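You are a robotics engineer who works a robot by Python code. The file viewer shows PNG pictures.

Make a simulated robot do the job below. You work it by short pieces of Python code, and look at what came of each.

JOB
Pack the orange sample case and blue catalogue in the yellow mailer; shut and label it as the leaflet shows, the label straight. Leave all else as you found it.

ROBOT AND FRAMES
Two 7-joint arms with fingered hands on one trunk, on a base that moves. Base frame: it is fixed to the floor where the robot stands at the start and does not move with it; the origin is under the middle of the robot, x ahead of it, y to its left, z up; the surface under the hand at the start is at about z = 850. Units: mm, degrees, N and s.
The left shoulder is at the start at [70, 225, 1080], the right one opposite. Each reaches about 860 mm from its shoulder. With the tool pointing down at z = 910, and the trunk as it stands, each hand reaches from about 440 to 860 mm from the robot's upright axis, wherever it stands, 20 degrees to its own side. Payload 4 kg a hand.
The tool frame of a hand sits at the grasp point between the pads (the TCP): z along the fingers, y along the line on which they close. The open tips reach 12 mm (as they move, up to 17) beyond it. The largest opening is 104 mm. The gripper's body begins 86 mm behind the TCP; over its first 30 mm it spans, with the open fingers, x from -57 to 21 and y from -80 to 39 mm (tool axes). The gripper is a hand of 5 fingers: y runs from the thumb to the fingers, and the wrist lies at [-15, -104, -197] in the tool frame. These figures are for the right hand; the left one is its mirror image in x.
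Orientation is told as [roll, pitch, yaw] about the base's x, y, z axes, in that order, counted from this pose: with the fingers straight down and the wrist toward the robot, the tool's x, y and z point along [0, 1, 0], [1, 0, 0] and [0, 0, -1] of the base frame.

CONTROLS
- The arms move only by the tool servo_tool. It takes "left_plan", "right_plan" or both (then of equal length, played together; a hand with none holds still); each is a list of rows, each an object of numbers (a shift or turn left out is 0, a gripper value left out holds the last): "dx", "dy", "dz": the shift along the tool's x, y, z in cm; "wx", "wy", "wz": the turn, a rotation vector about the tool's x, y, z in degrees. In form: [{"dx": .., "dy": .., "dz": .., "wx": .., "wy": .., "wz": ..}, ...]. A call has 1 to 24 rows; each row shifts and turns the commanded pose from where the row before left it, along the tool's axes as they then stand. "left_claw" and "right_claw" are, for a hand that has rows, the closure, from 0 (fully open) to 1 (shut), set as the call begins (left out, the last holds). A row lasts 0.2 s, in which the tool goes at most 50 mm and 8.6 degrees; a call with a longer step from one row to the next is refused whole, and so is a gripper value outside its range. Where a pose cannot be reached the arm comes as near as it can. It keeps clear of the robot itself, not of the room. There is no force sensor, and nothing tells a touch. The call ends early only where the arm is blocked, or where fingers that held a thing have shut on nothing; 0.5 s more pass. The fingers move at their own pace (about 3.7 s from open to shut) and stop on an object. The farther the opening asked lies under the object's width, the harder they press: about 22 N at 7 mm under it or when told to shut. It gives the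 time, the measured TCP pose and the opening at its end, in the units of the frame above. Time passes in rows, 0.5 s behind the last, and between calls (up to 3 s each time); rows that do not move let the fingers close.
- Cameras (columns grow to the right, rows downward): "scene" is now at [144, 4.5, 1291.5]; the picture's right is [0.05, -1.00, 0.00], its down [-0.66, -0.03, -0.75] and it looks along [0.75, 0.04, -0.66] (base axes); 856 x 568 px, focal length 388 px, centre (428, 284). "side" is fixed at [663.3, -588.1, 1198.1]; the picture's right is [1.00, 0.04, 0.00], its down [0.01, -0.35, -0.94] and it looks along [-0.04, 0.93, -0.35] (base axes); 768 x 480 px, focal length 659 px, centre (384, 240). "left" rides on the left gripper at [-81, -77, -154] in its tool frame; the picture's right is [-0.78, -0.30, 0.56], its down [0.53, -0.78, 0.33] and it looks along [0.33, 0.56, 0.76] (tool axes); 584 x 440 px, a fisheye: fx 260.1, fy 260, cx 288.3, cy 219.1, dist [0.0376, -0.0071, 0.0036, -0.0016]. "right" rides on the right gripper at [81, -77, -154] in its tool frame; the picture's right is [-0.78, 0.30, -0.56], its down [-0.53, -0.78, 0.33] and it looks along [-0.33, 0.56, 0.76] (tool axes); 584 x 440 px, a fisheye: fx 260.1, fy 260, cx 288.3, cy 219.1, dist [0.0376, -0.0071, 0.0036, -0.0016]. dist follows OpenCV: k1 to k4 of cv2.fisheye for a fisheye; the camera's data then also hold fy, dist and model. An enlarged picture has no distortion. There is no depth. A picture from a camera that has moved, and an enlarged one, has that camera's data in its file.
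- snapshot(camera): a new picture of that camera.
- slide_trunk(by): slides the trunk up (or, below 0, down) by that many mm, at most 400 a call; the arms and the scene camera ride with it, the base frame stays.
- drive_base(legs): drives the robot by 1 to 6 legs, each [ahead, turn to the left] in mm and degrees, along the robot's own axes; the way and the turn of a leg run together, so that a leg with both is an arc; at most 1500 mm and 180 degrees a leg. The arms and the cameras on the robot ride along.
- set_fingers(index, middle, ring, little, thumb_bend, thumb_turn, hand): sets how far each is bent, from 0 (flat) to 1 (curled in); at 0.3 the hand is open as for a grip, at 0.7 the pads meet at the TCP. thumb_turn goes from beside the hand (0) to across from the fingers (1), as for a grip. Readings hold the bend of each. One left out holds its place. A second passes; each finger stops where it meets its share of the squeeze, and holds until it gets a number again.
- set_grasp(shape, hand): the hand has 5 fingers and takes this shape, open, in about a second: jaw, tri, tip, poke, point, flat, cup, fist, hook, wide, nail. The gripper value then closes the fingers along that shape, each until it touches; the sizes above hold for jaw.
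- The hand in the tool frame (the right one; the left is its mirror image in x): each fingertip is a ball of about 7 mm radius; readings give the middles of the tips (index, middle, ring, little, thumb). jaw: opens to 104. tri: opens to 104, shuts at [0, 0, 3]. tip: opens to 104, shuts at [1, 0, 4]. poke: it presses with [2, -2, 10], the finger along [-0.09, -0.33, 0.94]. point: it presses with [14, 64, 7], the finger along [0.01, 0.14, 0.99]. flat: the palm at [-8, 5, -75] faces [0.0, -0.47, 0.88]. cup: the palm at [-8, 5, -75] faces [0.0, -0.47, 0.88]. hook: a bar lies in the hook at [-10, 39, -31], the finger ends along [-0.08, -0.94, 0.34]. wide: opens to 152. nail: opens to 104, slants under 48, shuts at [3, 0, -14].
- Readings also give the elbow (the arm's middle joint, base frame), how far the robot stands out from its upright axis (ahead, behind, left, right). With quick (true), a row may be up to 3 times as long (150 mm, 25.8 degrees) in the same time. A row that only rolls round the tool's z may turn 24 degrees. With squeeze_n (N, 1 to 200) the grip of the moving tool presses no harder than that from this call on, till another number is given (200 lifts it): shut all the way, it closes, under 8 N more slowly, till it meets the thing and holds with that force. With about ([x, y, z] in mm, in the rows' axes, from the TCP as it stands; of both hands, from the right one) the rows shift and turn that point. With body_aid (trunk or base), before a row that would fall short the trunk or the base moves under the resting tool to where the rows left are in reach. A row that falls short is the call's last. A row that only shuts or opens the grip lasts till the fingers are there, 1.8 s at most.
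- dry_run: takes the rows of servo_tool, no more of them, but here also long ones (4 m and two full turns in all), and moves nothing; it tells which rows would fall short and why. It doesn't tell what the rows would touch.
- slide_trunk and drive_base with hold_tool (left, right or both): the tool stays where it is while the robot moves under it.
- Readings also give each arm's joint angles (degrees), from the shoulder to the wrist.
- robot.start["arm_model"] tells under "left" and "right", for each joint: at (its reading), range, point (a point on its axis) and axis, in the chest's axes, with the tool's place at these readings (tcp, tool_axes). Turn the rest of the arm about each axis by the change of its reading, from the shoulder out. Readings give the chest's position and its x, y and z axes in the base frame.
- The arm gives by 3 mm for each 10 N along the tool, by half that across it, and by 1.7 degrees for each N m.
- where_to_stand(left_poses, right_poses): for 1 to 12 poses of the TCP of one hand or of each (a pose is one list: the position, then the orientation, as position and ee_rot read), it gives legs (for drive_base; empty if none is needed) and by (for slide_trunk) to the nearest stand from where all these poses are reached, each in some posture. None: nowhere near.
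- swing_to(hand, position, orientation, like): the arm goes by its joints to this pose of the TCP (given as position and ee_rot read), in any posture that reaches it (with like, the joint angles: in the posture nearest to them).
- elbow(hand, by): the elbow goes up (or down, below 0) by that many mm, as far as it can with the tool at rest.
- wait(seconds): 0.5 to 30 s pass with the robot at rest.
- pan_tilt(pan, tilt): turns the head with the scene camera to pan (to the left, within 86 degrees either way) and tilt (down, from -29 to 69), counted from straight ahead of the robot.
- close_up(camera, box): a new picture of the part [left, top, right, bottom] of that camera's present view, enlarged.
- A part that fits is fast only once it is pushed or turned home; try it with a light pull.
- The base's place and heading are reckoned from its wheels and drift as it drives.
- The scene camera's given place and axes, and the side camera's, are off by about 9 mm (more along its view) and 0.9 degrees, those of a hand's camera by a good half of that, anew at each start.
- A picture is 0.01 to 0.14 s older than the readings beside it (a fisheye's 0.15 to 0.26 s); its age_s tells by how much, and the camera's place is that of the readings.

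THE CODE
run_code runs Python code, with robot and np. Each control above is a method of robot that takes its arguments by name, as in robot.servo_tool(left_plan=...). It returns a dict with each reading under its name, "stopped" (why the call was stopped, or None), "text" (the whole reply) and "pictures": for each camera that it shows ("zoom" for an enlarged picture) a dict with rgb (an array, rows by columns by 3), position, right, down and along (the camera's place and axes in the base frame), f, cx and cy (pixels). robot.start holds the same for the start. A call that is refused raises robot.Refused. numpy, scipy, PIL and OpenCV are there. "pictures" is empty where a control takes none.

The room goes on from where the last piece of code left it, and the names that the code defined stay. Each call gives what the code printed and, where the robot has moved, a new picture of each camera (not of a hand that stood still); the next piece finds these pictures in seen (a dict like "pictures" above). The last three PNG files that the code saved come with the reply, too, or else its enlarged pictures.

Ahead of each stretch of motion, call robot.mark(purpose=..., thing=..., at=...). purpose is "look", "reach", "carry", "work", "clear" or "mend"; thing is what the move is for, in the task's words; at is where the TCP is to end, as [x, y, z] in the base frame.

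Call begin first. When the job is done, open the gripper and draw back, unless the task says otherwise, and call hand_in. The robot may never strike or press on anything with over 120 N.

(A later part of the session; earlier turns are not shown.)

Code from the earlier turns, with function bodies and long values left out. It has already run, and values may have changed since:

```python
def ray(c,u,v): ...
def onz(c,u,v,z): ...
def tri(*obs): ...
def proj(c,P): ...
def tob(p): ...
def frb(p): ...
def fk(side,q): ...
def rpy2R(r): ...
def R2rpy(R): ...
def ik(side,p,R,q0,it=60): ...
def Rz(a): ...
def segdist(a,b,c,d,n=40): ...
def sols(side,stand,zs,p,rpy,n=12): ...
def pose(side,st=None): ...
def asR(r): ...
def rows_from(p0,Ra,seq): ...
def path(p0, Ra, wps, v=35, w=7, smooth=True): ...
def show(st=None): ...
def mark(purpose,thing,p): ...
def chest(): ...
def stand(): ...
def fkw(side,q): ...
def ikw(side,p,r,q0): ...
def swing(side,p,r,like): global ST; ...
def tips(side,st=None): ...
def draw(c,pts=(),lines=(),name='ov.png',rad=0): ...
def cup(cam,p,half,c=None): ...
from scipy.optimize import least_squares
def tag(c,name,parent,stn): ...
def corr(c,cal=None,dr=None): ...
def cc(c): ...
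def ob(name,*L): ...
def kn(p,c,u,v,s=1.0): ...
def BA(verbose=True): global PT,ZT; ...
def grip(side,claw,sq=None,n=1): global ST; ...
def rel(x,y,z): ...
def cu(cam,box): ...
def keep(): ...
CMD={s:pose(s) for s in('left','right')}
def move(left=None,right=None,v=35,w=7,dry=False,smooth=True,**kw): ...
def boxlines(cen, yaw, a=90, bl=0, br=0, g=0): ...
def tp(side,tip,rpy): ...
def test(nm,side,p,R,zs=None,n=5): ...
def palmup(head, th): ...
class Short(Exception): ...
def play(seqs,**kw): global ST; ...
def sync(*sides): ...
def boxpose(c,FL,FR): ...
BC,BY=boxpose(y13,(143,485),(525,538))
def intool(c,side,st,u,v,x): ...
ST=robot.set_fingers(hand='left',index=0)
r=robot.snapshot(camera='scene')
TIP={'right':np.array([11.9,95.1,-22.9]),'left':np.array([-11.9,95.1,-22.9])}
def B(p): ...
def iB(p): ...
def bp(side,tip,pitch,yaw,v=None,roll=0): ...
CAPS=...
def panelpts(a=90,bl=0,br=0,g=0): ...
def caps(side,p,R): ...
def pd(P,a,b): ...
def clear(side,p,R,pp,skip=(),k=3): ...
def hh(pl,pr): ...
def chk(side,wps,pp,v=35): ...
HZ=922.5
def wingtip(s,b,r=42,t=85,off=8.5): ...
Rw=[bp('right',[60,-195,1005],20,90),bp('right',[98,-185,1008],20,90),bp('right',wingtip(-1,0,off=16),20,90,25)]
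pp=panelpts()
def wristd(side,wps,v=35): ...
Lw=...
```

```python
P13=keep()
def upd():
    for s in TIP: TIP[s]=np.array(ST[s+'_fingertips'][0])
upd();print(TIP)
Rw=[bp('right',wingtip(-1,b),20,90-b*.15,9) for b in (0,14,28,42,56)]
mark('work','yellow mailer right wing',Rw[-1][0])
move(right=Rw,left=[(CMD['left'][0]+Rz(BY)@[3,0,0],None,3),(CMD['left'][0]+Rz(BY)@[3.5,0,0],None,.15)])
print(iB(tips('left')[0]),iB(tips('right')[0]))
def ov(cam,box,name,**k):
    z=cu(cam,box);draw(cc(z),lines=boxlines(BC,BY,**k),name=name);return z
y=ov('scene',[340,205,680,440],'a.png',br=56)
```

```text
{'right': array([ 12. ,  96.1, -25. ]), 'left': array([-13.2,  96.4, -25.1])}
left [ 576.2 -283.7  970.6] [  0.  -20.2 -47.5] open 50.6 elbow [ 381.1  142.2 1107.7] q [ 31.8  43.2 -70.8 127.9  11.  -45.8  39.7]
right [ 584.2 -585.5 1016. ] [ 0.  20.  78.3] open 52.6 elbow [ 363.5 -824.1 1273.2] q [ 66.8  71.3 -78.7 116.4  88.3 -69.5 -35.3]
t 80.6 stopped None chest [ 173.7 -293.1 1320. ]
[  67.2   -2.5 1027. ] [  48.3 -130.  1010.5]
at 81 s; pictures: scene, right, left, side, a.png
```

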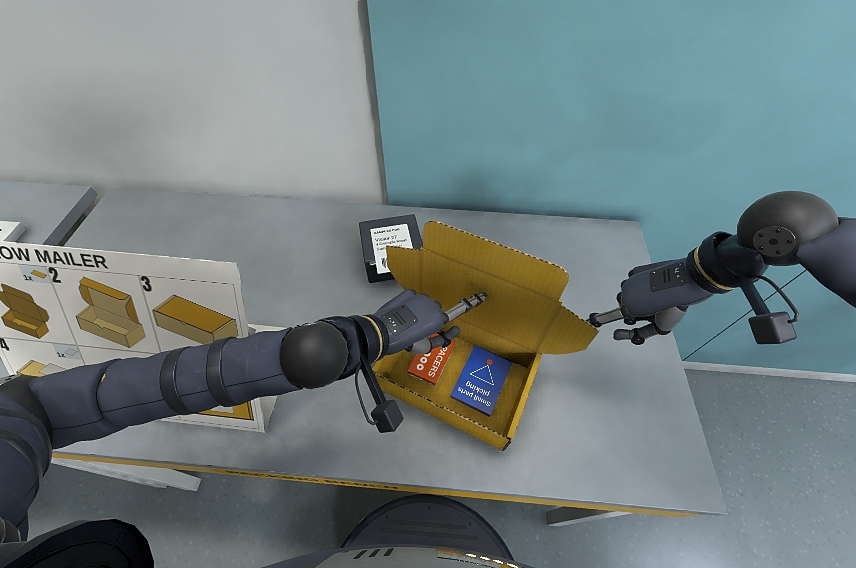

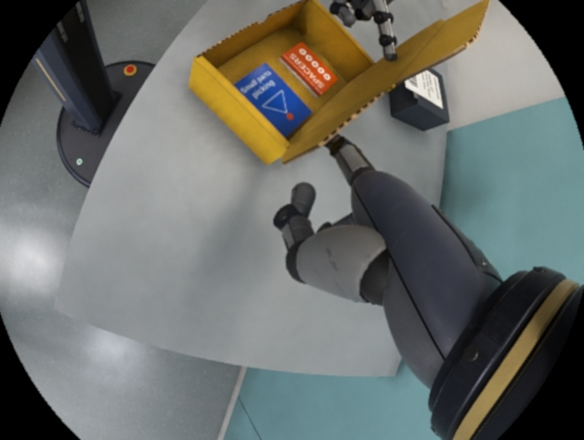

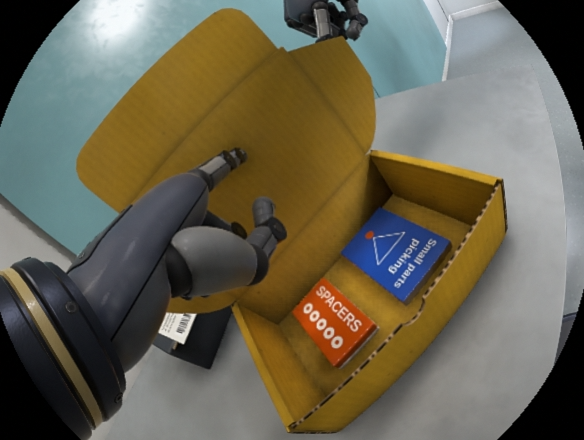

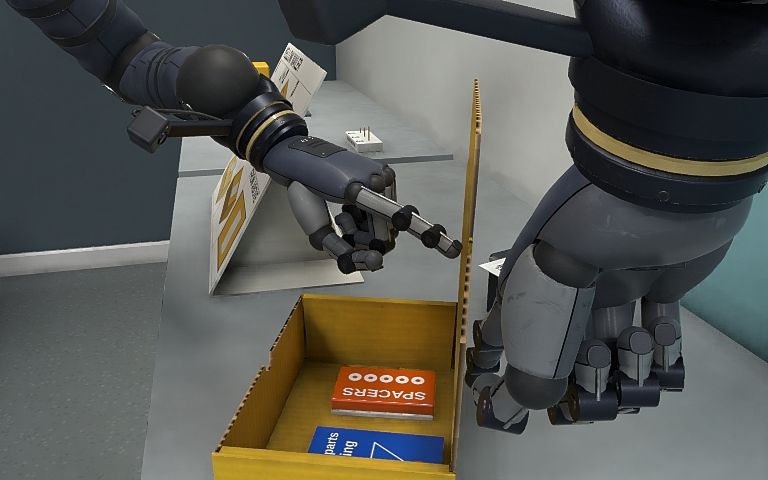

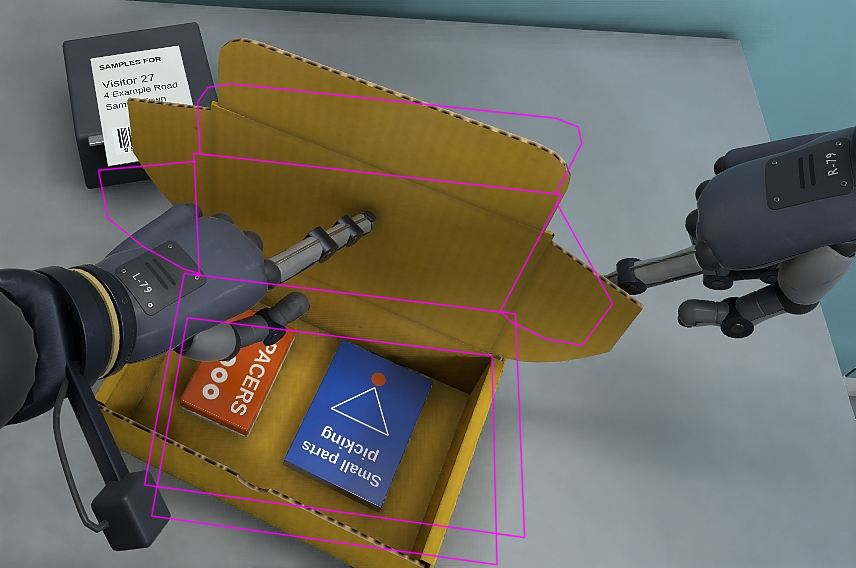

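```python
P14=keep()
y14=cu('scene',[320,210,680,460]);y15=cu('right',[180,0,380,200]);y16=cu('side',[200,60,560,480])
```

```text
at 81 s; pictures: 113_zoom.png, 114_zoom.png, 115_zoom.png
```

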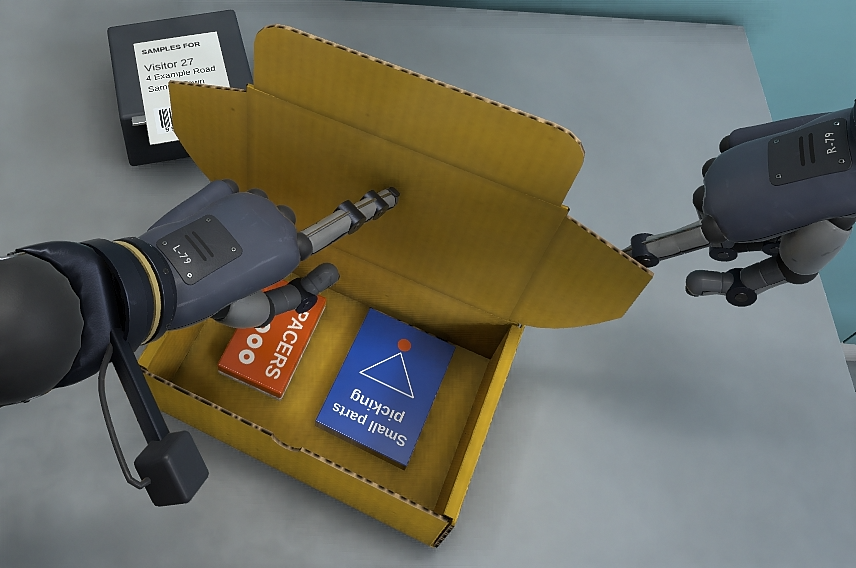

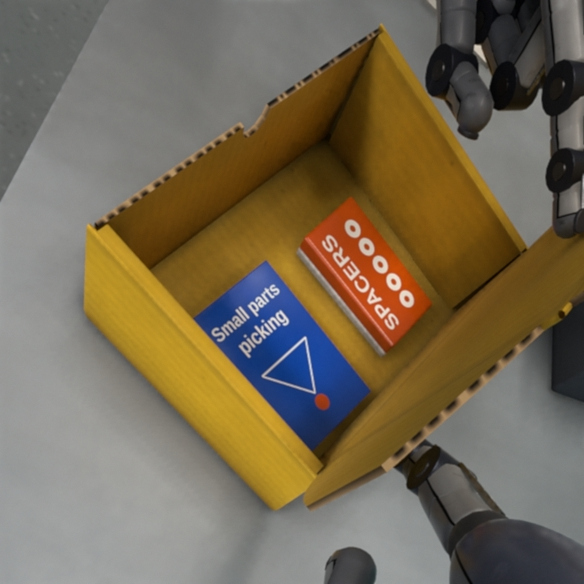

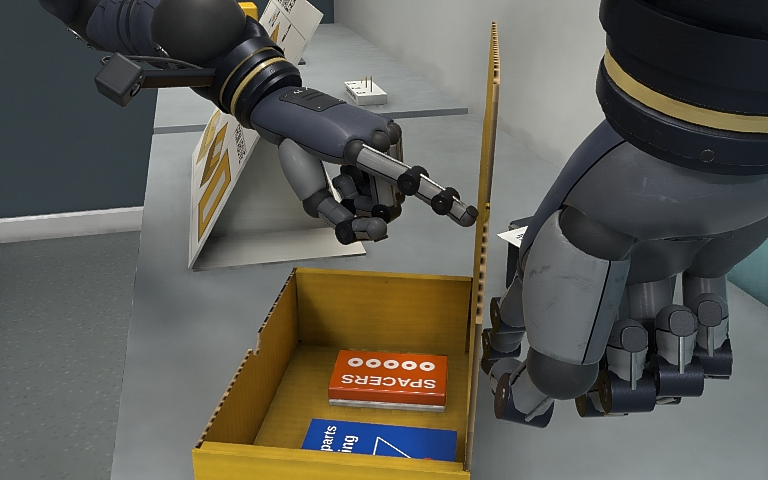

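```python
ANG=dict(a=90.,bl=0.,br=0.,g=0.)
def mpts(x):
    L=boxlines(x[:2],x[2],*x[3:7])
    return dict(FL=L[1][0],BL=L[1][1],BR=L[1][2],FR=L[1][3],FLb=L[0][0],BLb=L[0][1],BRb=L[0][2],FRb=L[0][3],lidL=L[2][1],lidR=L[2][2],wLm=L[3][3],wLt=L[3][4],wRm=L[4][3],wRt=L[4][4],fL=L[5][3],fR=L[5][4])
def fit(*obs):
    global BC,BY
    x0=np.r_[BC,BY,[ANG[k] for k in('a','bl','br','g')]];RR=[]
    for c,D in obs:
        c=cc(c)
        for n,px in D.items():
            o,d=ray(c,*px);RR.append((n,tob(o),tob(d)))
    def res(x):
        M=mpts(x);return np.r_[np.concatenate([np.cross(M[n]-o,d) for n,o,d in RR]),(x-x0)/200]
    s=least_squares(res,x0,loss='soft_l1');x=s.x;BC=x[:2];BY=x[2];ANG.update(zip(('a','bl','br','g'),[float(v) for v in x[3:]]))
    print('box',BC,round(BY,2),{k:round(v,1) for k,v in ANG.items()});print([(n,round(float(e),1)) for (n,o,d),e in zip(RR,np.linalg.norm(s.fun[:-7].reshape(-1,3),axis=1))])
fit((y14,dict(FR=(455,525),BR=(524,326),lidL=(247,85),lidR=(570,208),wRt=(654,273),wRm=(623,317),wLt=(169,81))),(y15,dict(FL=(380,25),FR=(87,226),BR=(313,478),wRt=(385,468))),(y16,dict(FL=(294,268),FR=(193,450))))
c=cc(y15);print('case',[iB(tob(onz(c,*p,870))) for p in [(352,197),(432,304),(385,348),(305,240)]])
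print('cat',[iB(tob(onz(cc(y14),*p,864))) for p in [(371,308),(455,346),(406,466),(317,421)]])
print(iB(tips('left')[0]),iB(tips('right')[0]))
```

```text
box [ 560.2 -319.8] -21.75 {'a': 92.2, 'bl': -1.0, 'br': 2.5, 'g': 0.0}
[('FR', 1.9), ('BR', 0.7), ('lidL', 0.1), ('lidR', 0.8), ('wRt', 2.2), ('wRm', 1.6), ('wLt', 0.8), ('FL', 3.9), ('FR', 3.4), ('BR', 4.3), ('wRt', 3.4), ('FL', 2.5), ('FR', 2.0)]
case [array([-32.5,  81.4, 870. ]), array([ 56.2,  82.3, 870. ]), array([ 54. ,  22.4, 870. ]), array([-30.9,  25.7, 870. ])]
cat [array([ 70.1,  -8.4, 864. ]), array([ 69. , -80.5, 864. ]), array([-35.8, -79.3, 864. ]), array([-34.2,  -7.2, 864. ])]
[  68.5   -7.7 1027. ] [  90.8 -134.6 1010.5]
at 81 s; pictures: none, as the robot has not moved
```

```python
def T3(*obs):
    p,e=tri(*[(cc(c),u,v) for c,u,v in obs]);return tob(p),e
print(T3((y14,455,525),(y15,87,226),(y16,193,450)),T3((y15,380,25),(y16,294,268)),T3((y14,524,326),(y15,313,478)),T3((y14,654,273),(y15,385,468)))
print(T3((y14,404.5,345.5),(y15,322,401.5)))
pp=panelpts()
for pit,yaw in[(30,-35),(35,-45),(40,-45),(35,-60)]:
    w=bp('left',[5,48,877],pit,yaw);print(pit,yaw,clear('left',*w,pp,k=4),hh(w,bp('right',wingtip(-1,130,r=54,t=68),20,72)));test('hold','left',*w)
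```

```text
(array([ 444.4, -402.6,  923.8]), [0.7, 2.9, 2.4]) (array([ 533.6, -169.6,  917.1]), [2.8, 2.8]) (array([ 584.9, -458.8,  925.1]), [1.9, 1.9]) (array([ 567.9, -504.4, 1046.9]), [1.8, 1.8])
(array([ 589.4, -379.8,  868.2]), [0.4, 0.4])
30 -35 [(-4.3, 'ring', 'walls'), (8.2, 'mid', 'walls'), (9.3, 'lit', 'walls'), (10.5, 'th2', 'walls')] (140, 'palm1', 'tip')
hold left 4 [ 52.8  35.2 -83.4 112.4  54.  -80.7  19.4] elbow [ 466.6  107.6 1152.2] wrist [ 558.2 -188.2 1126.5]
35 -45 [(-0.1, 'ring', 'walls'), (6.2, 'mid', 'walls'), (13.5, 'lit', 'walls'), (16.9, 'th2', 'walls')] (135, 'palm1', 'tip')
hold left 5 [ 56.5  31.4 -84.3 107.3  58.9 -84.9   8.2] elbow [ 485.9   88.4 1160.4] wrist [ 582.7 -205.6 1133.2]
40 -45 [(5.7, 'ring', 'walls'), (10.9, 'mid', 'walls'), (17.4, 'lit', 'walls'), (21.5, 'th2', 'walls')] (128, 'palm1', 'tip')
hold left 4 [ 58.7  27.7 -85.6 104.3  61.2 -89.8   9.3] elbow [ 500.    69.3 1164.9] wrist [ 591.6 -226.3 1138. ]
35 -60 [(-0.4, 'ring', 'walls'), (2.0, 'mid', 'walls'), (6.0, 'th2', 'walls'), (8.1, 'th3', 'walls')] (136, 'palm1', 'tip')
hold left 5 [ 66.7  30.1 -95.2 103.5  66.2 -76.8  -5.4] elbow [ 512.1   81.8 1201.4] wrist [ 601.1 -207.9 1133.3]
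at 81 s; pictures: none, as the robot has not moved
```

```python
Lw=[bp('left',[35,5,1015],0,-28),bp('left',[-3,38,935],38,-35),bp('left',[-5,42,890],42,-35,22),bp('left',[-5,42,872],42,-35,7)]
Rw=[bp('right',wingtip(-1,0,r=53,t=70,off=15),20,90)]
chk('left',Lw,pp);chk('right',Rw,pp);wristd('left',Lw)
mark('mend','yellow mailer',Lw[-1][0])
move(left=Lw,right=Rw)
print(iB(tips('left')[0]),iB(tips('right')[0]),ST['left_fingertips'][0],pose('left')[0]-CMD['left'][0])
ANG.update(a=90,bl=0,br=0)
y=ov('scene',[320,210,680,460],'a.png',**ANG)
```

```text
left 13 rows [(14.1, 'tip', 'lid'), (26.8, 'tip', 'lid'), (34.9, 'tip', 'lid'), (41.1, 'tip', 'lid'), (48.1, 'tip', 'lid'), (55.4, 'tip', 'lid'), (57.5, 'palm2', 'lid'), (53.2, 'palm2', 'lid'), (48.3, 'th3', 'walls'), (26.7, 'th2', 'walls'), (16.8, 'th2', 'walls'), (11.9, 'ring', 'walls'), (9.9, 'ring', 'walls')]
right 2 rows [(6.5, 'idx', 'wr'), (6.0, 'idx', 'wr')]
left wrist dist [301, 291, 293, 302, 314, 329, 347, 368, 387, 404, 412, 416, 417]
left [ 532.8 -198.2  921.3] [ -0.  41. -57.] open 51.5 elbow [ 493.    68.3 1154.2] q [ 55.9  27.2 -83.9 107.   59.7 -93.   21. ]
right [ 559.  -597.9 1000.2] [-0.1 20.  68.4] open 47.7 elbow [ 334.4 -835.9 1281.5] q [ 63.4  76.6 -79.4 120.6  84.3 -64.4 -25.7]
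t 84.1 stopped None chest [ 173.2 -292.5 1319.1]
[ -4.1  40.9 876.3] [  89.6 -160.4  991.8] [-12.2, 97.5, -25.1] [-0.9 -0.4  3.4]
at 84 s; pictures: scene, right, left, side, a.png
```

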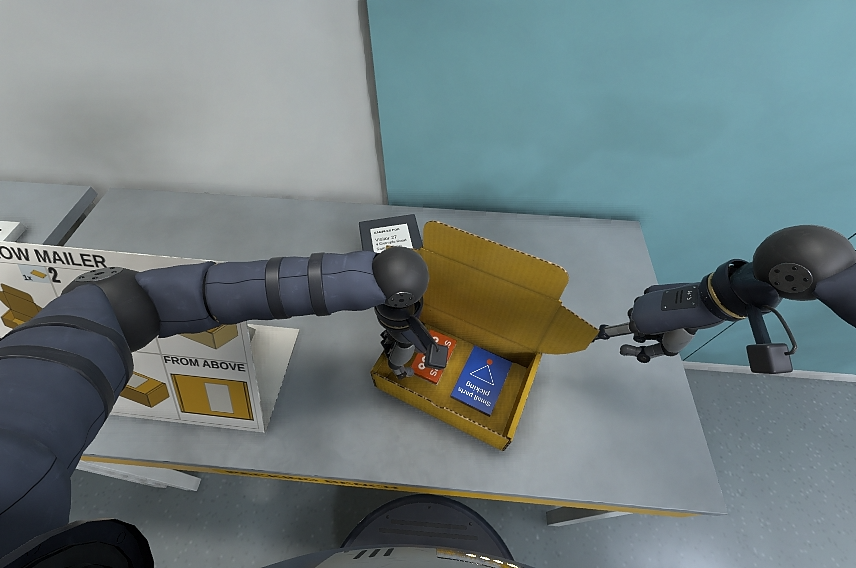

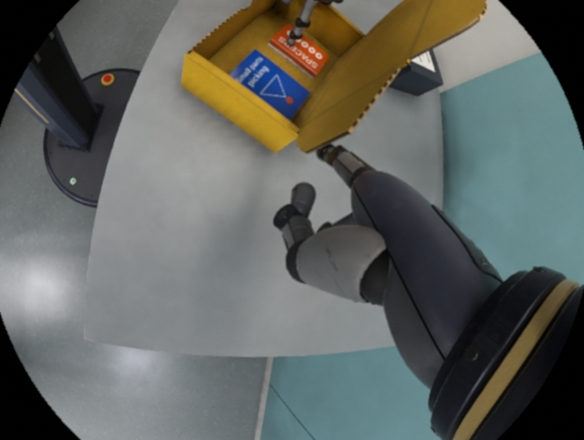

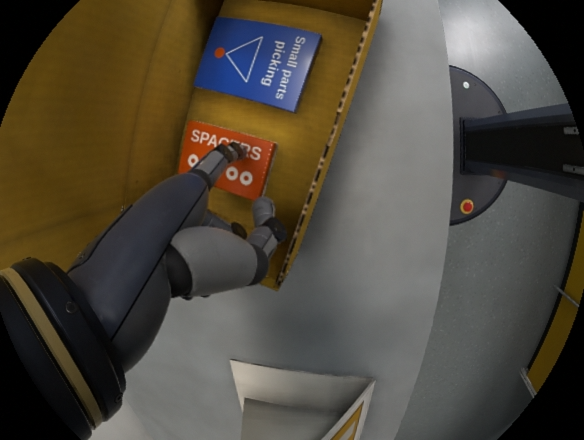

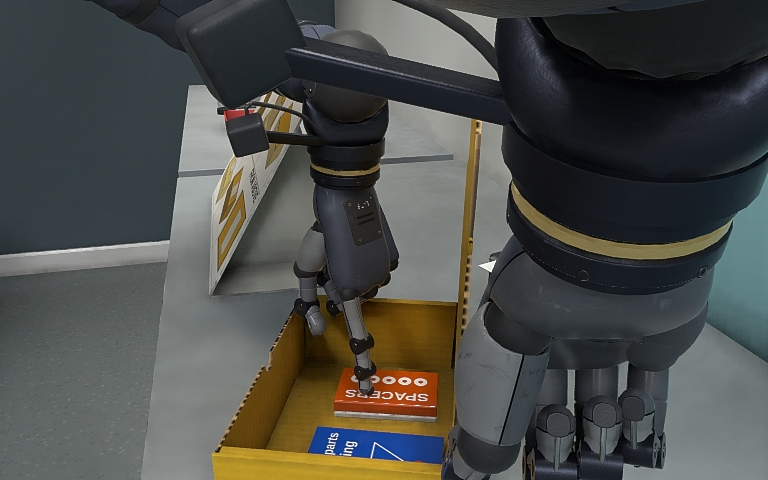

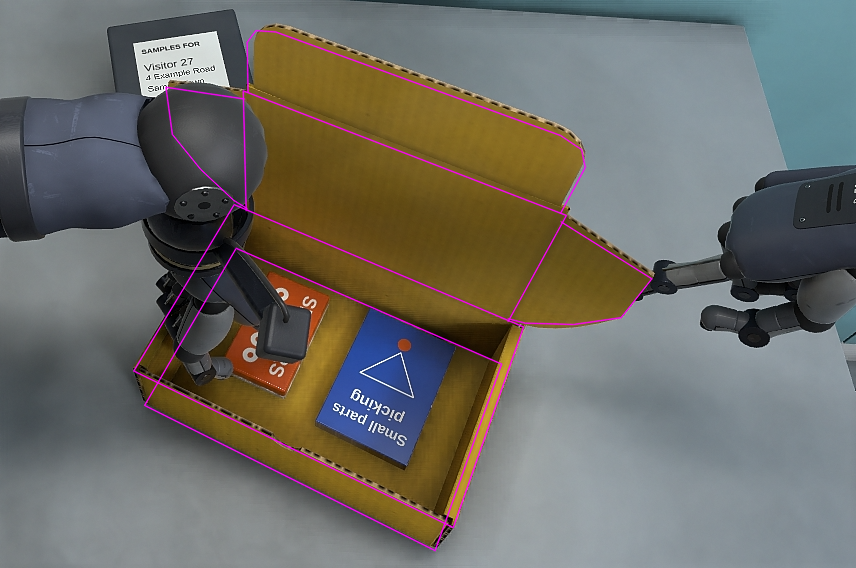

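```python
P15=keep();ANG.update(a=92)
def wingtip(s,b,r=42,t=85,off=8.5,a=None):
    a=np.radians(ANG['a'] if a is None else a);b=np.radians(b);e=np.array([-np.cos(a),0,np.sin(a)]);n=np.array([-np.sin(a),0,-np.cos(a)])
    return np.array([76,0,HZ])+e*t+n*(r*np.sin(b)-off*np.cos(b))+np.array([0,s*(106.5+r*np.cos(b)+off*np.sin(b)),0])
Rw=[bp('right',wingtip(-1,b,r=52,t=71),20,90-b*.15,v) for b,v in ((0,3),(13,9),(26,9),(39,9),(52,9))]
mark('work','yellow mailer right wing',Rw[-1][0])
move(right=Rw,left=[(CMD['left'][0]+[0,0,-2.5],None,2.5),(CMD['left'][0]+[0,0,-3],None,.08)])
print(iB(tips('left')[0]),iB(tips('right')[0]),pose('left')[0]-CMD['left'][0])
y=ov('scene',[320,210,680,460],'a.png',a=92,br=52)
```

```text
left [ 535.  -201.6  918.1] [ -0.   40.3 -57.1] open 52.2 elbow [ 491.3   63.9 1151.8] q [ 55.6  27.2 -83.8 106.9  59.3 -92.2  20.8]
right [ 506.4 -566.  1004.5] [ 0.1 19.9 59.9] open 48.5 elbow [ 316.7 -839.1 1284.8] q [ 60.5  79.6 -80.  133.7  74.4 -63.   -4.9]
t 86.7 stopped None chest [ 173.  -294.6 1319.6]
[  1.5  36.7 875.3] [  45.2 -148.4  994.8] [ 1.3 -3.8  3.2]
at 87 s; pictures: scene, right, left, side, a.png
```

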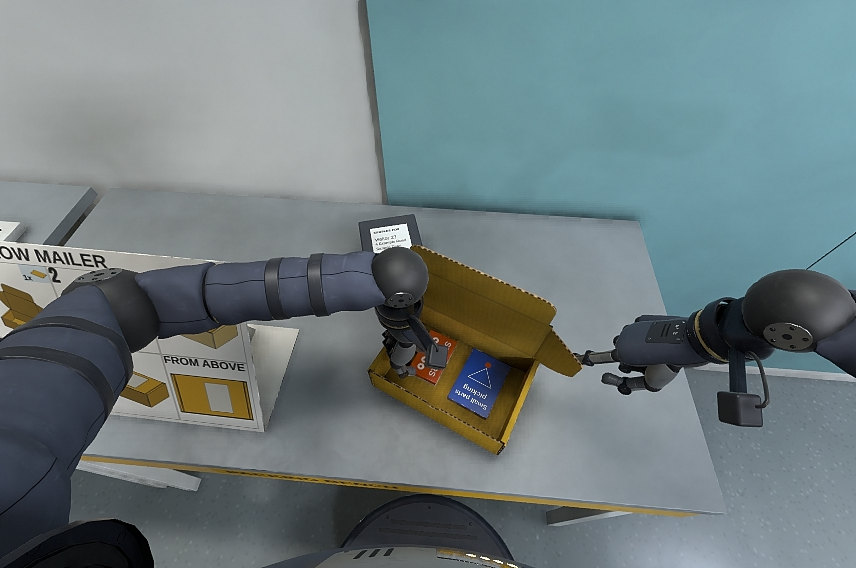

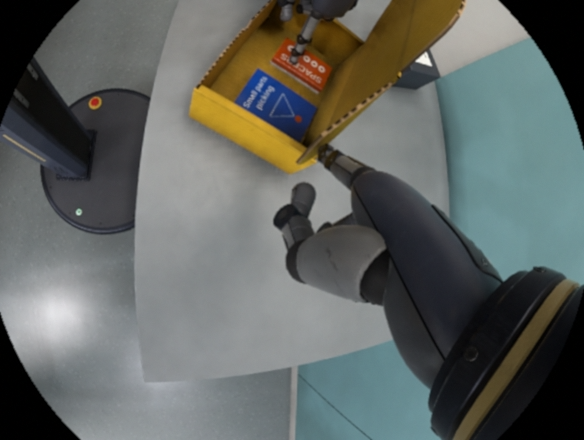

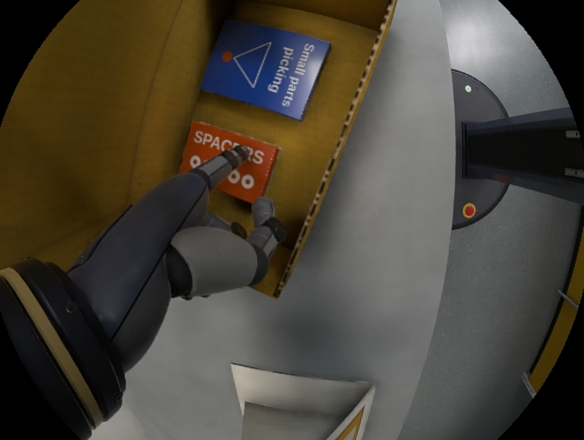

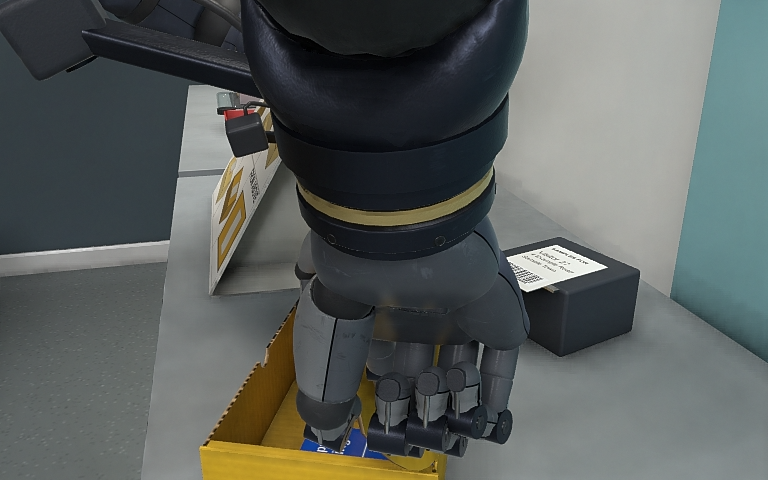

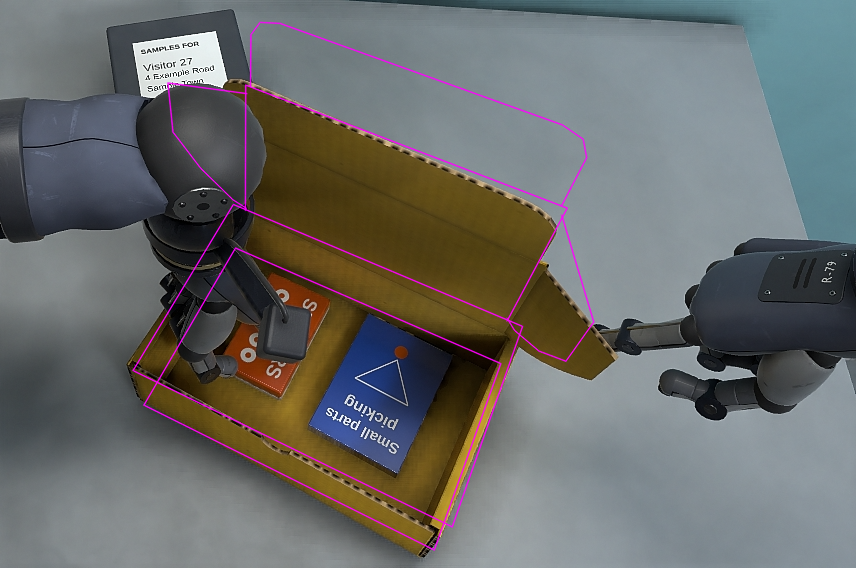

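```python
P16=keep()
fit((y,dict(FR=(440,531),FL=(127,361),BR=(516,334),lidR=(548,265),wRt=(617,360),wRm=(592,380))))
print(iB(tips('left')[0]),iB(tips('right')[0]))
draw(cc(y),lines=boxlines(BC,BY,**ANG),name='a.png')
y17=ov('right',[180,0,400,220],'b.png',**ANG)
print(clear('left',*pose('left'),panelpts(**ANG)),clear('right',*pose('right'),panelpts(**ANG)))
```

```text
box [ 559.7 -317.7] -24.56 {'a': 78.5, 'bl': 0.0, 'br': 23.2, 'g': 0.0}
[('FR', 1.0), ('FL', 1.7), ('BR', 4.0), ('lidR', 0.7), ('wRt', 1.6), ('wRm', 1.6)]
[  1.1  35.  875.3] [  53.9 -147.7  994.8]
[(11.8, 'th2', 'walls'), (13.4, 'wrist', 'flap'), (13.8, 'th3', 'walls')] [(1.9, 'tip', 'wr'), (6.2, 'idx', 'wr'), (36.5, 'th3', 'wr')]
at 87 s; pictures: a.png, b.png
```

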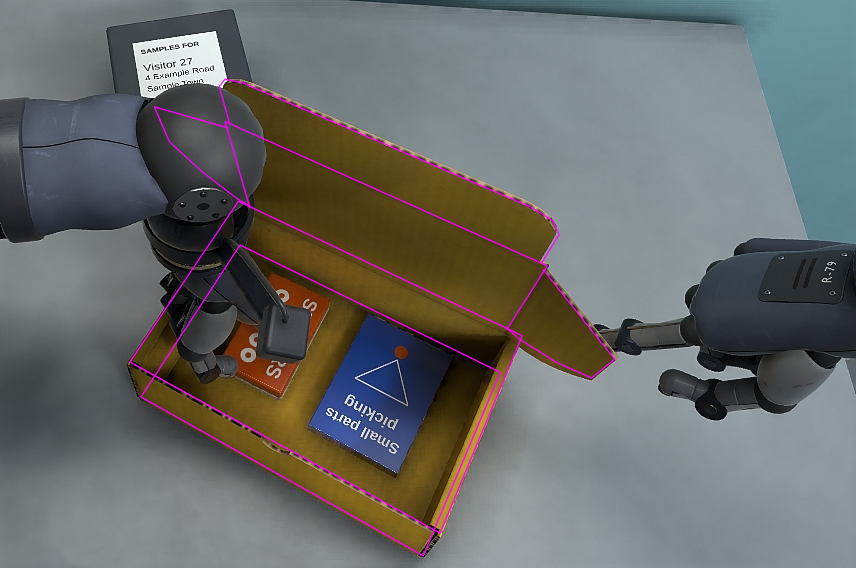

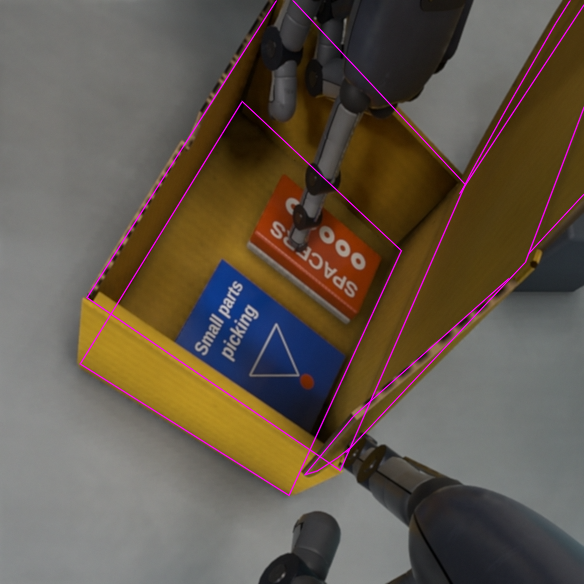

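```python
Rw=[bp('right',wingtip(-1,b,r=r,t=t),20,yw,10) for b,r,t,yw in ((33,45,64,86),(45,48,60,88),(60,48,60,90),(75,47,62,90),(90,46,66,90),(103,46,70,90))]
wristd('right',Rw);print(clear('right',*Rw[-1][:2],panelpts(a=78,br=103)))
mark('work','yellow mailer right wing',Rw[-1][0])
move(right=Rw)
print(iB(tips('left')[0]),iB(tips('right')[0]),pose('left')[0]-CMD['left'][0])
y=ov('scene',[320,210,680,460],'a.png',a=78,br=103)
```

```text
right wrist dist [291, 290, 288, 286, 283, 282, 281, 281]
[(3.0, 'tip', 'wr'), (10.6, 'idx', 'wr'), (32.5, 'mid', 'lid')]
left [ 534.  -202.2  918.9] [  0.   40.2 -57.3] open 51.5 elbow [ 494.3   66.2 1153.3] q [ 55.5  27.2 -83.8 106.8  59.1 -92.   20.7]
right [ 500.1 -516.1  990.8] [ 0.3 19.9 65.2] open 50.7 elbow [ 356.7 -825.5 1263.1] q [ 61.5  70.6 -83.9 134.9  68.8 -64.9   0.4]
t 89.2 stopped None chest [ 172.6 -293.7 1321. ]
[ -1.2  36.1 875.3] [  19.2 -101.2  985.6] [ 0.3 -4.4  4. ]
at 89 s; pictures: scene, right, side, a.png
```

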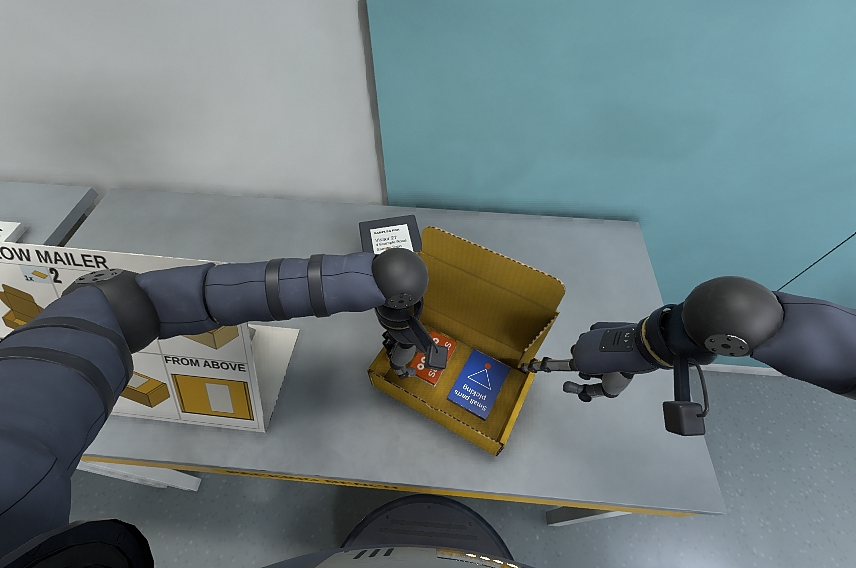

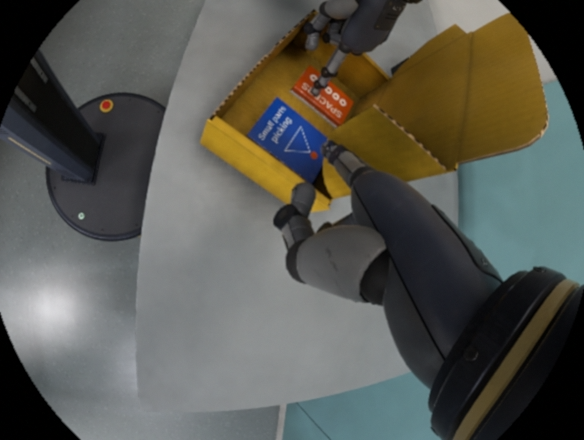

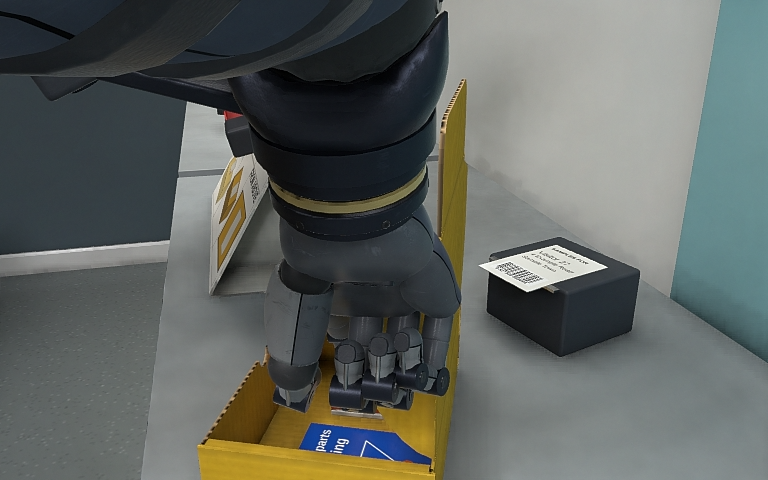

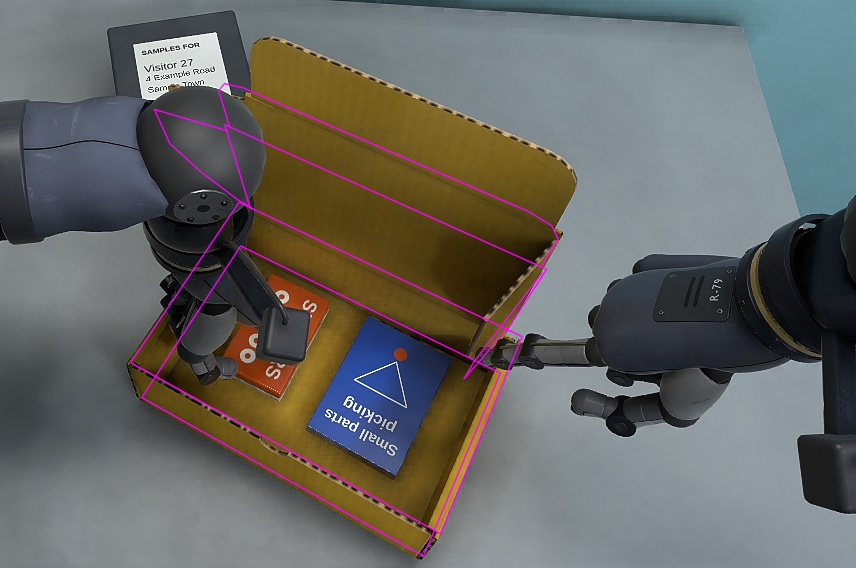

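```python
P17=keep()
ANG.update(br=100,a=88)
fit((y,dict(FR=(438,532),FL=(127,361),BR=(515,335),lidR=(562,233),lidL=(246,95),wRt=(483,318),wRm=(471,346))),(P17['right'],dict(wRt=(374,104),lidR=(456,166))))
def wingcoord(s,p):
    a=np.radians(ANG['a']);e=np.array([-np.cos(a),0,np.sin(a)]);n=np.array([-np.sin(a),0,-np.cos(a)]);q=iB(p)-[76,s*106.5,HZ]
    b=np.radians(ANG['bl' if s>0 else 'br']);d=n*np.sin(b)+[0,s*np.cos(b),0];o=-n*np.cos(b)+[0,s*np.sin(b),0];return np.array([q@d,q@e,q@o])
print(wingcoord(-1,tips('right')[0]))
y18=ov('right',[290,80,440,230],'b.png',**ANG)
```

```text
box [ 560.1 -316.2] -24.62 {'a': 88.0, 'bl': 0.0, 'br': 106.7, 'g': 0.0}
[('FR', 0.5), ('FL', 0.9), ('BR', 3.3), ('lidR', 1.7), ('lidL', 2.9), ('wRt', 1.1), ('wRm', 6.0), ('wRt', 2.2), ('lidR', 3.6)]
[53. 65. 12.]
at 89 s; pictures: b.png
```

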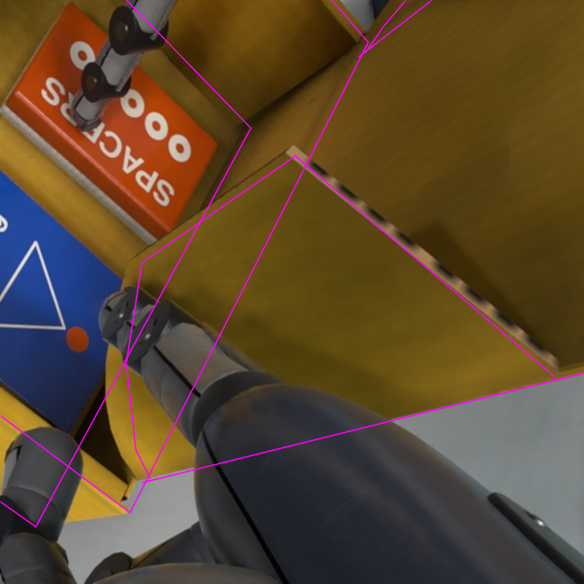

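```python
Rw=[bp('right',wingtip(-1,b,r=r,t=t,off=10.5),20,yw,8) for b,r,t,yw in ((116,51,67,88),(126,50,68,86))]
print(clear('right',*Rw[-1][:2],panelpts(a=88,br=126)))
mark('work','yellow mailer right wing',Rw[-1][0])
move(right=Rw)
ya=cu('scene',[320,210,680,460])
Rw=[bp('right',wingtip(-1,100,r=50,t=68,off=11),20,88,16),bp('right',wingtip(-1,65,r=52,t=75,off=11),20,90,20)]
mark('clear','yellow mailer right wing',Rw[-1][0])
move(right=Rw)
y=ov('scene',[320,210,680,460],'b.png',a=88,br=90)
draw(cc(ya),lines=boxlines(BC,BY,a=88,br=126),name='a.png')
```

```text
[(4.9, 'tip', 'wr'), (11.6, 'idx', 'wr'), (15.8, 'palm2', 'lid')]
left [ 533.6 -199.4  917.9] [ -0.   40.6 -57.1] open 53.8 elbow [ 494.3   66.2 1153.3] q [ 55.5  27.1 -84.  106.6  59.2 -92.2  20.7]
right [ 510.6 -496.1  998. ] [ 0.1 20.3 61.5] open 48.4 elbow [ 380.1 -813.2 1253.1] q [ 62.5  66.3 -82.8 134.2  67.6 -68.2   7.5]
t 90.3 stopped None chest [ 172.7 -292.9 1322.4]
left [ 534.1 -199.6  917.1] [  0.   40.9 -57. ] open 57.4 elbow [ 491.4   63.3 1152.3] q [ 55.5  26.9 -84.1 106.3  59.2 -92.4  20.8]
right [ 499.7 -549.8 1004.6] [ 0.  19.8 65.3] open 50.4 elbow [ 326.8 -832.  1284.6] q [ 61.8  77.8 -81.8 135.2  74.1 -63.6  -7.1]
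t 91.7 stopped None chest [ 172.8 -293.2 1321.5]
at 92 s; pictures: scene, right, left, side, b.png, a.png
```

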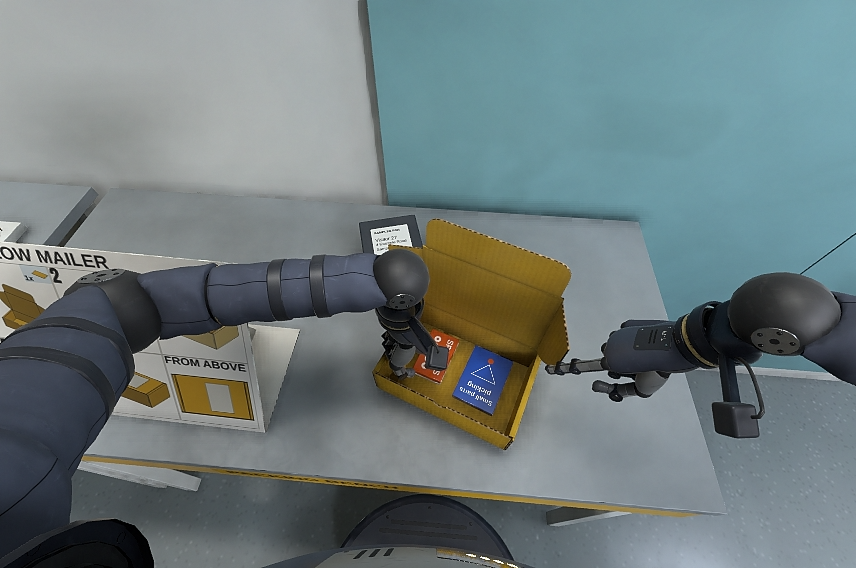

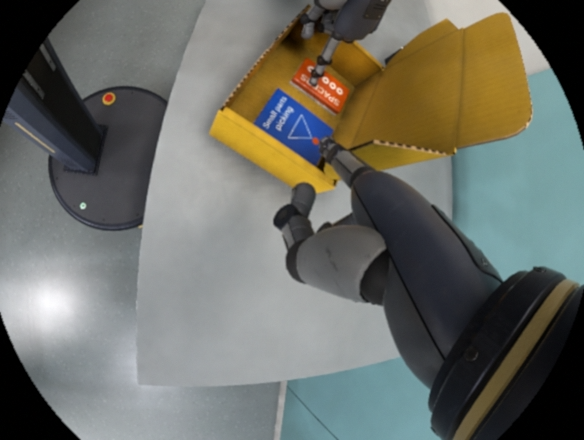

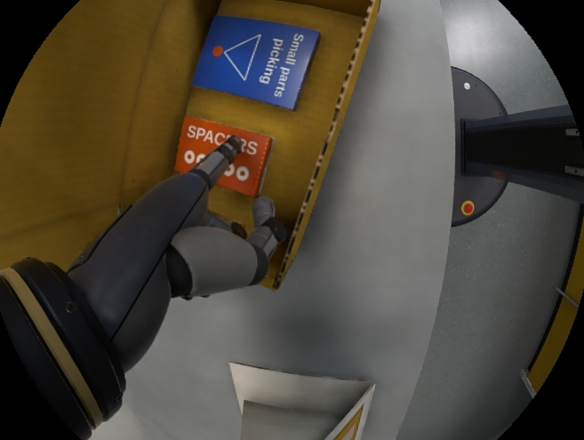

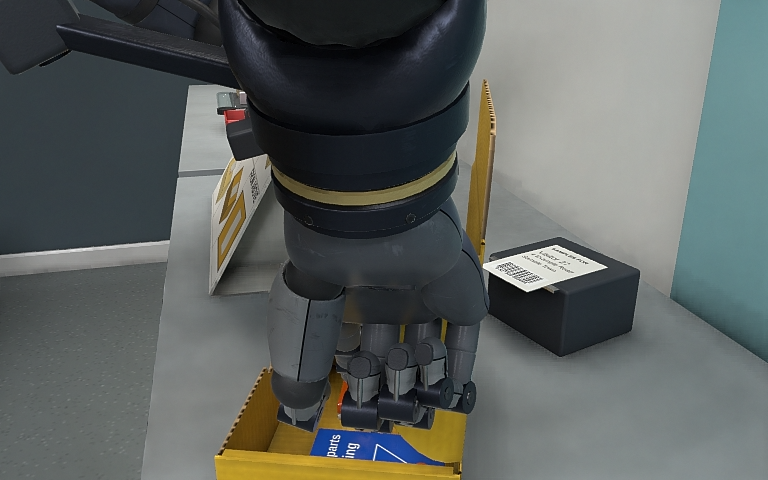

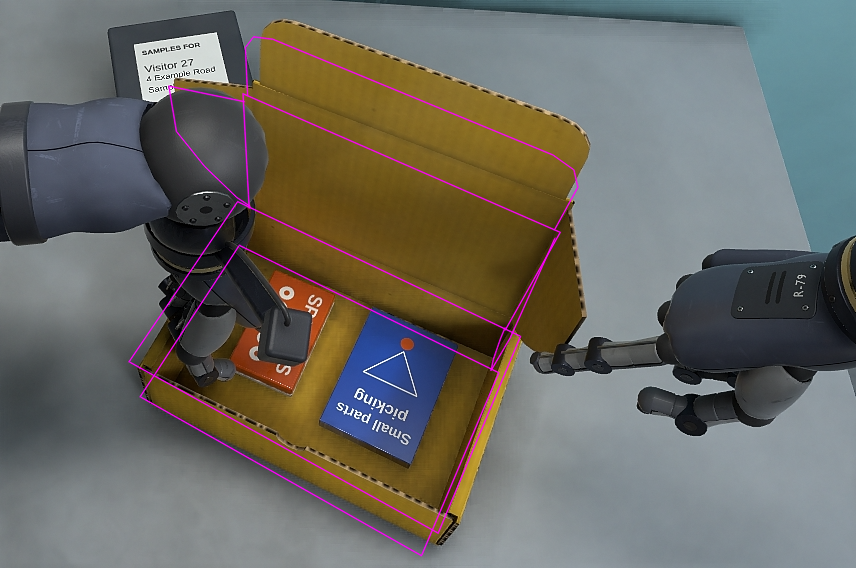

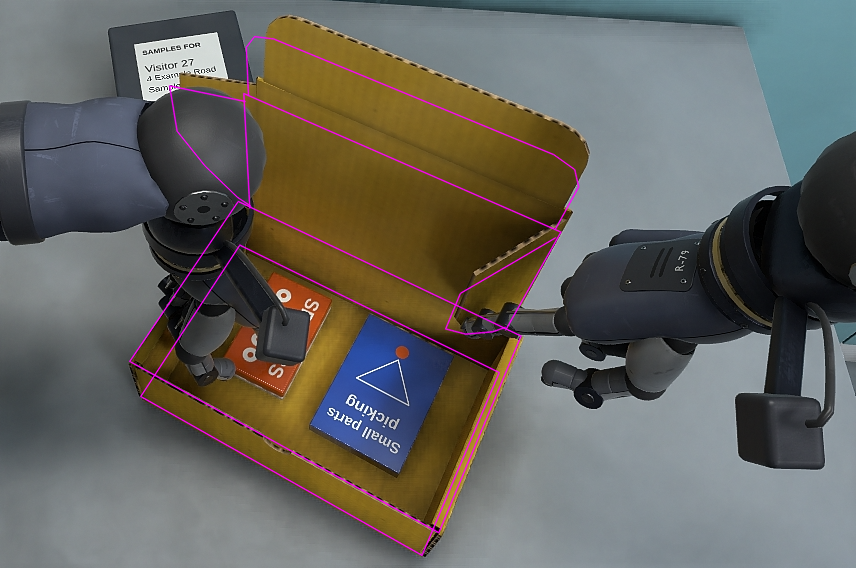

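```python
P18=keep()
print(ST['left_fingertips'],ST['left_bend'])
ANG.update(br=120,a=92)
fit((ya,dict(FR=(441,532),FL=(131,361),lidR=(572,212),lidL=(258,79),wRt=(473,275),wLt=(181,73))))
ANG.update(br=55)
fit((y,dict(FR=(458,521),FL=(139,366),lidR=(574,202),lidL=(253,82),wRt=(584,316),wLt=(175,79))),(P18['right'],dict(wRt=(373,142),lidR=(453,153))))
print(wingcoord(-1,tips('right')[0]),iB(tips('right')[0]),iB(tips('left')[0]))
pp=panelpts(**ANG)
for zs in(1320,1420):
    print('zs',zs)
    for pit,yaw in[(45,20),(52,30)]:
        w=bp('right',[-8,-28,871],pit,yaw);print(clear('right',*w,pp));test('hold','right',*w,zs=zs)
    test('lw0','left',*bp('left',wingtip(1,0,r=52,t=66),25,-90),zs=zs)
    test('A end','left',*bp('left',wingtip(1,95,r=40,t=105,a=32),30,-80),zs=zs)
    test('A end','right',*bp('right',wingtip(-1,95,r=40,t=105,a=32),25,90),zs=zs)
    test('pinch0','right',B([78,0,1122]),Rz(BY)@rpy2R([0,0,0]),zs=zs)
    test('pinch1','right',B([65,0,1060]),Rz(BY)@rpy2R([0,-95,0]),zs=zs)
    test('tuck','left',*bp('left',[-75,0,945],20,-45),zs=zs)
    test('tuck','right',*bp('right',[-75,0,945],20,45),zs=zs)
```

```text
[[-13.0, 103.4, -33.1], [9.1, -6.6, -57.4], [24.7, -10.6, -62.9], [36.4, -10.6, -68.2], [-17.9, 31.0, -27.1]] [0.0, 1.0, 1.0, 1.0, 0.99, 0.87]
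box [ 560.1 -318. ] -24.6 {'a': 93.9, 'bl': -0.7, 'br': 124.7, 'g': 0.0}
[('FR', 0.2), ('FL', 0.4), ('lidR', 0.5), ('lidL', 0.9), ('wRt', 0.2), ('wLt', 0.4)]
box [ 564.1 -323.3] -21.63 {'a': 92.6, 'bl': -0.1, 'br': 62.2, 'g': 0.0}
[('FR', 0.1), ('FL', 0.6), ('lidR', 0.6), ('lidL', 1.0), ('wRt', 1.3), ('wLt', 0.0), ('wRt', 1.1), ('lidR', 0.8)]
[66.1 72.6 -8.8] [  16.8 -129.6  997.9] [  0.5  35.6 874.4]
zs 1320
[(6.0, 'th2', 'walls'), (8.0, 'th3', 'walls'), (23.3, 'th1', 'walls')]
hold right 4 [  77.1   29.5 -112.8  117.3 -106.1   69.6  -86.4] elbow [ 531.9 -662.4 1246.5] wrist [ 525.5 -372.7 1134.5]
[(17.7, 'th2', 'walls'), (19.7, 'th3', 'walls'), (27.5, 'wrist', 'flap')]
hold right 5 [ 53.8  31.3 -82.9 110.9  71.1 -94.5  70.2] elbow [ 482.  -671.  1149.4] wrist [ 562.3 -371.3 1135. ]
lw0 left 4 [ 70.   28.2 -72.2  72.8  82.2 -88.2 -70.4] elbow [ 524.5   72.7 1223.4] wrist [ 770.4 -117.1 1229. ]
A end left 4 [ 60.1  42.7 -75.9 109.6  71.7 -85.2 -38.1] elbow [ 464.2  143.  1197.1] wrist [ 618.4 -126.6 1193.2]
A end right 4 [ 45.3  66.  -74.1 137.7  59.1 -73.9   2.4] elbow [ 357.3 -810.7 1217.1] wrist [ 475.7 -525.4 1184.5]
pinch0 right 3 [  79.6   24.2  -79.9  121.7   49.2 -114.6  107.2] elbow [ 549.1 -633.5 1267.8] wrist [ 534.  -327.5 1319.2]
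pinch1 right 5 [  32.8   14.9  -96.4   88.5  -96.3 -115.    91.1] elbow [ 417.9 -582.3 1046.5] wrist [ 444.8 -292.2  938.8]
tuck left 5 [ 58.3  43.2 -90.8 134.2  50.6 -74.5  25.1] elbow [ 456.1  144.9 1186.3] wrist [ 468.8 -165.3 1175.5]
tuck right 5 [  71.5   25.8 -113.6  141.4 -142.1   87.1  -81. ] elbow [ 531.3 -643.5 1215.9] wrist [ 386.1 -371.9 1175.5]
zs 1420
[(6.0, 'th2', 'walls'), (8.0, 'th3', 'walls'), (23.3, 'th1', 'walls')]
hold right 5 [ 42.1  30.1 -86.8 103.8  52.4 -81.9  77.4] elbow [ 443.5 -664.8 1201.5] wrist [ 525.5 -372.8 1134.5]
[(17.7, 'th2', 'walls'), (19.7, 'th3', 'walls'), (27.5, 'wrist', 'flap')]
hold right 4 [ 37.3  27.  -75.8  97.7  55.7 -91.7  58.6] elbow [ 432.1 -649.4 1182.3] wrist [ 562.2 -371.3 1135.2]
lw0 left 5 [ 41.3 -17.7  20.3  63.8 163.9 105.7  61. ] elbow [ 464.6 -160.5 1194.7] wrist [ 770.3 -117.1 1229. ]
A end left 5 [ 38.3  35.8 -61.8  99.6  55.  -85.1 -48.8] elbow [ 419.9  111.9 1207.7] wrist [ 618.4 -126.6 1193.2]
A end right 5 [  17.6   57.1  -58.3  125.1 -135.2   70.7  171.9] elbow [ 314.  -785.1 1238.6] wrist [ 475.7 -525.4 1184.5]
pinch0 right 5 [  53.2   22.5  -72.   118.6   21.6 -114.3   93.9] elbow [ 498.2 -625.3 1238.3] wrist [ 534.  -327.5 1319.2]
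pinch1 right 4 [-10.1 -23.   -7.1  62.4   1.2  83.3 -34.3] elbow [ 209.6 -386.7 1118.5] wrist [ 444.8 -292.2  938.9]
tuck left 5 [ 41.7  41.4 -88.8 121.5  38.  -67.   16.9] elbow [ 414.1  136.3 1225.8] wrist [ 468.8 -165.3 1175.5]
tuck right 5 [  40.1   32.8 -100.   127.7   17.7  -85.1   77.3] elbow [ 427.7 -678.8 1197.5] wrist [ 386.1 -371.8 1175.4]
at 92 s; pictures: none, as the robot has not moved
```

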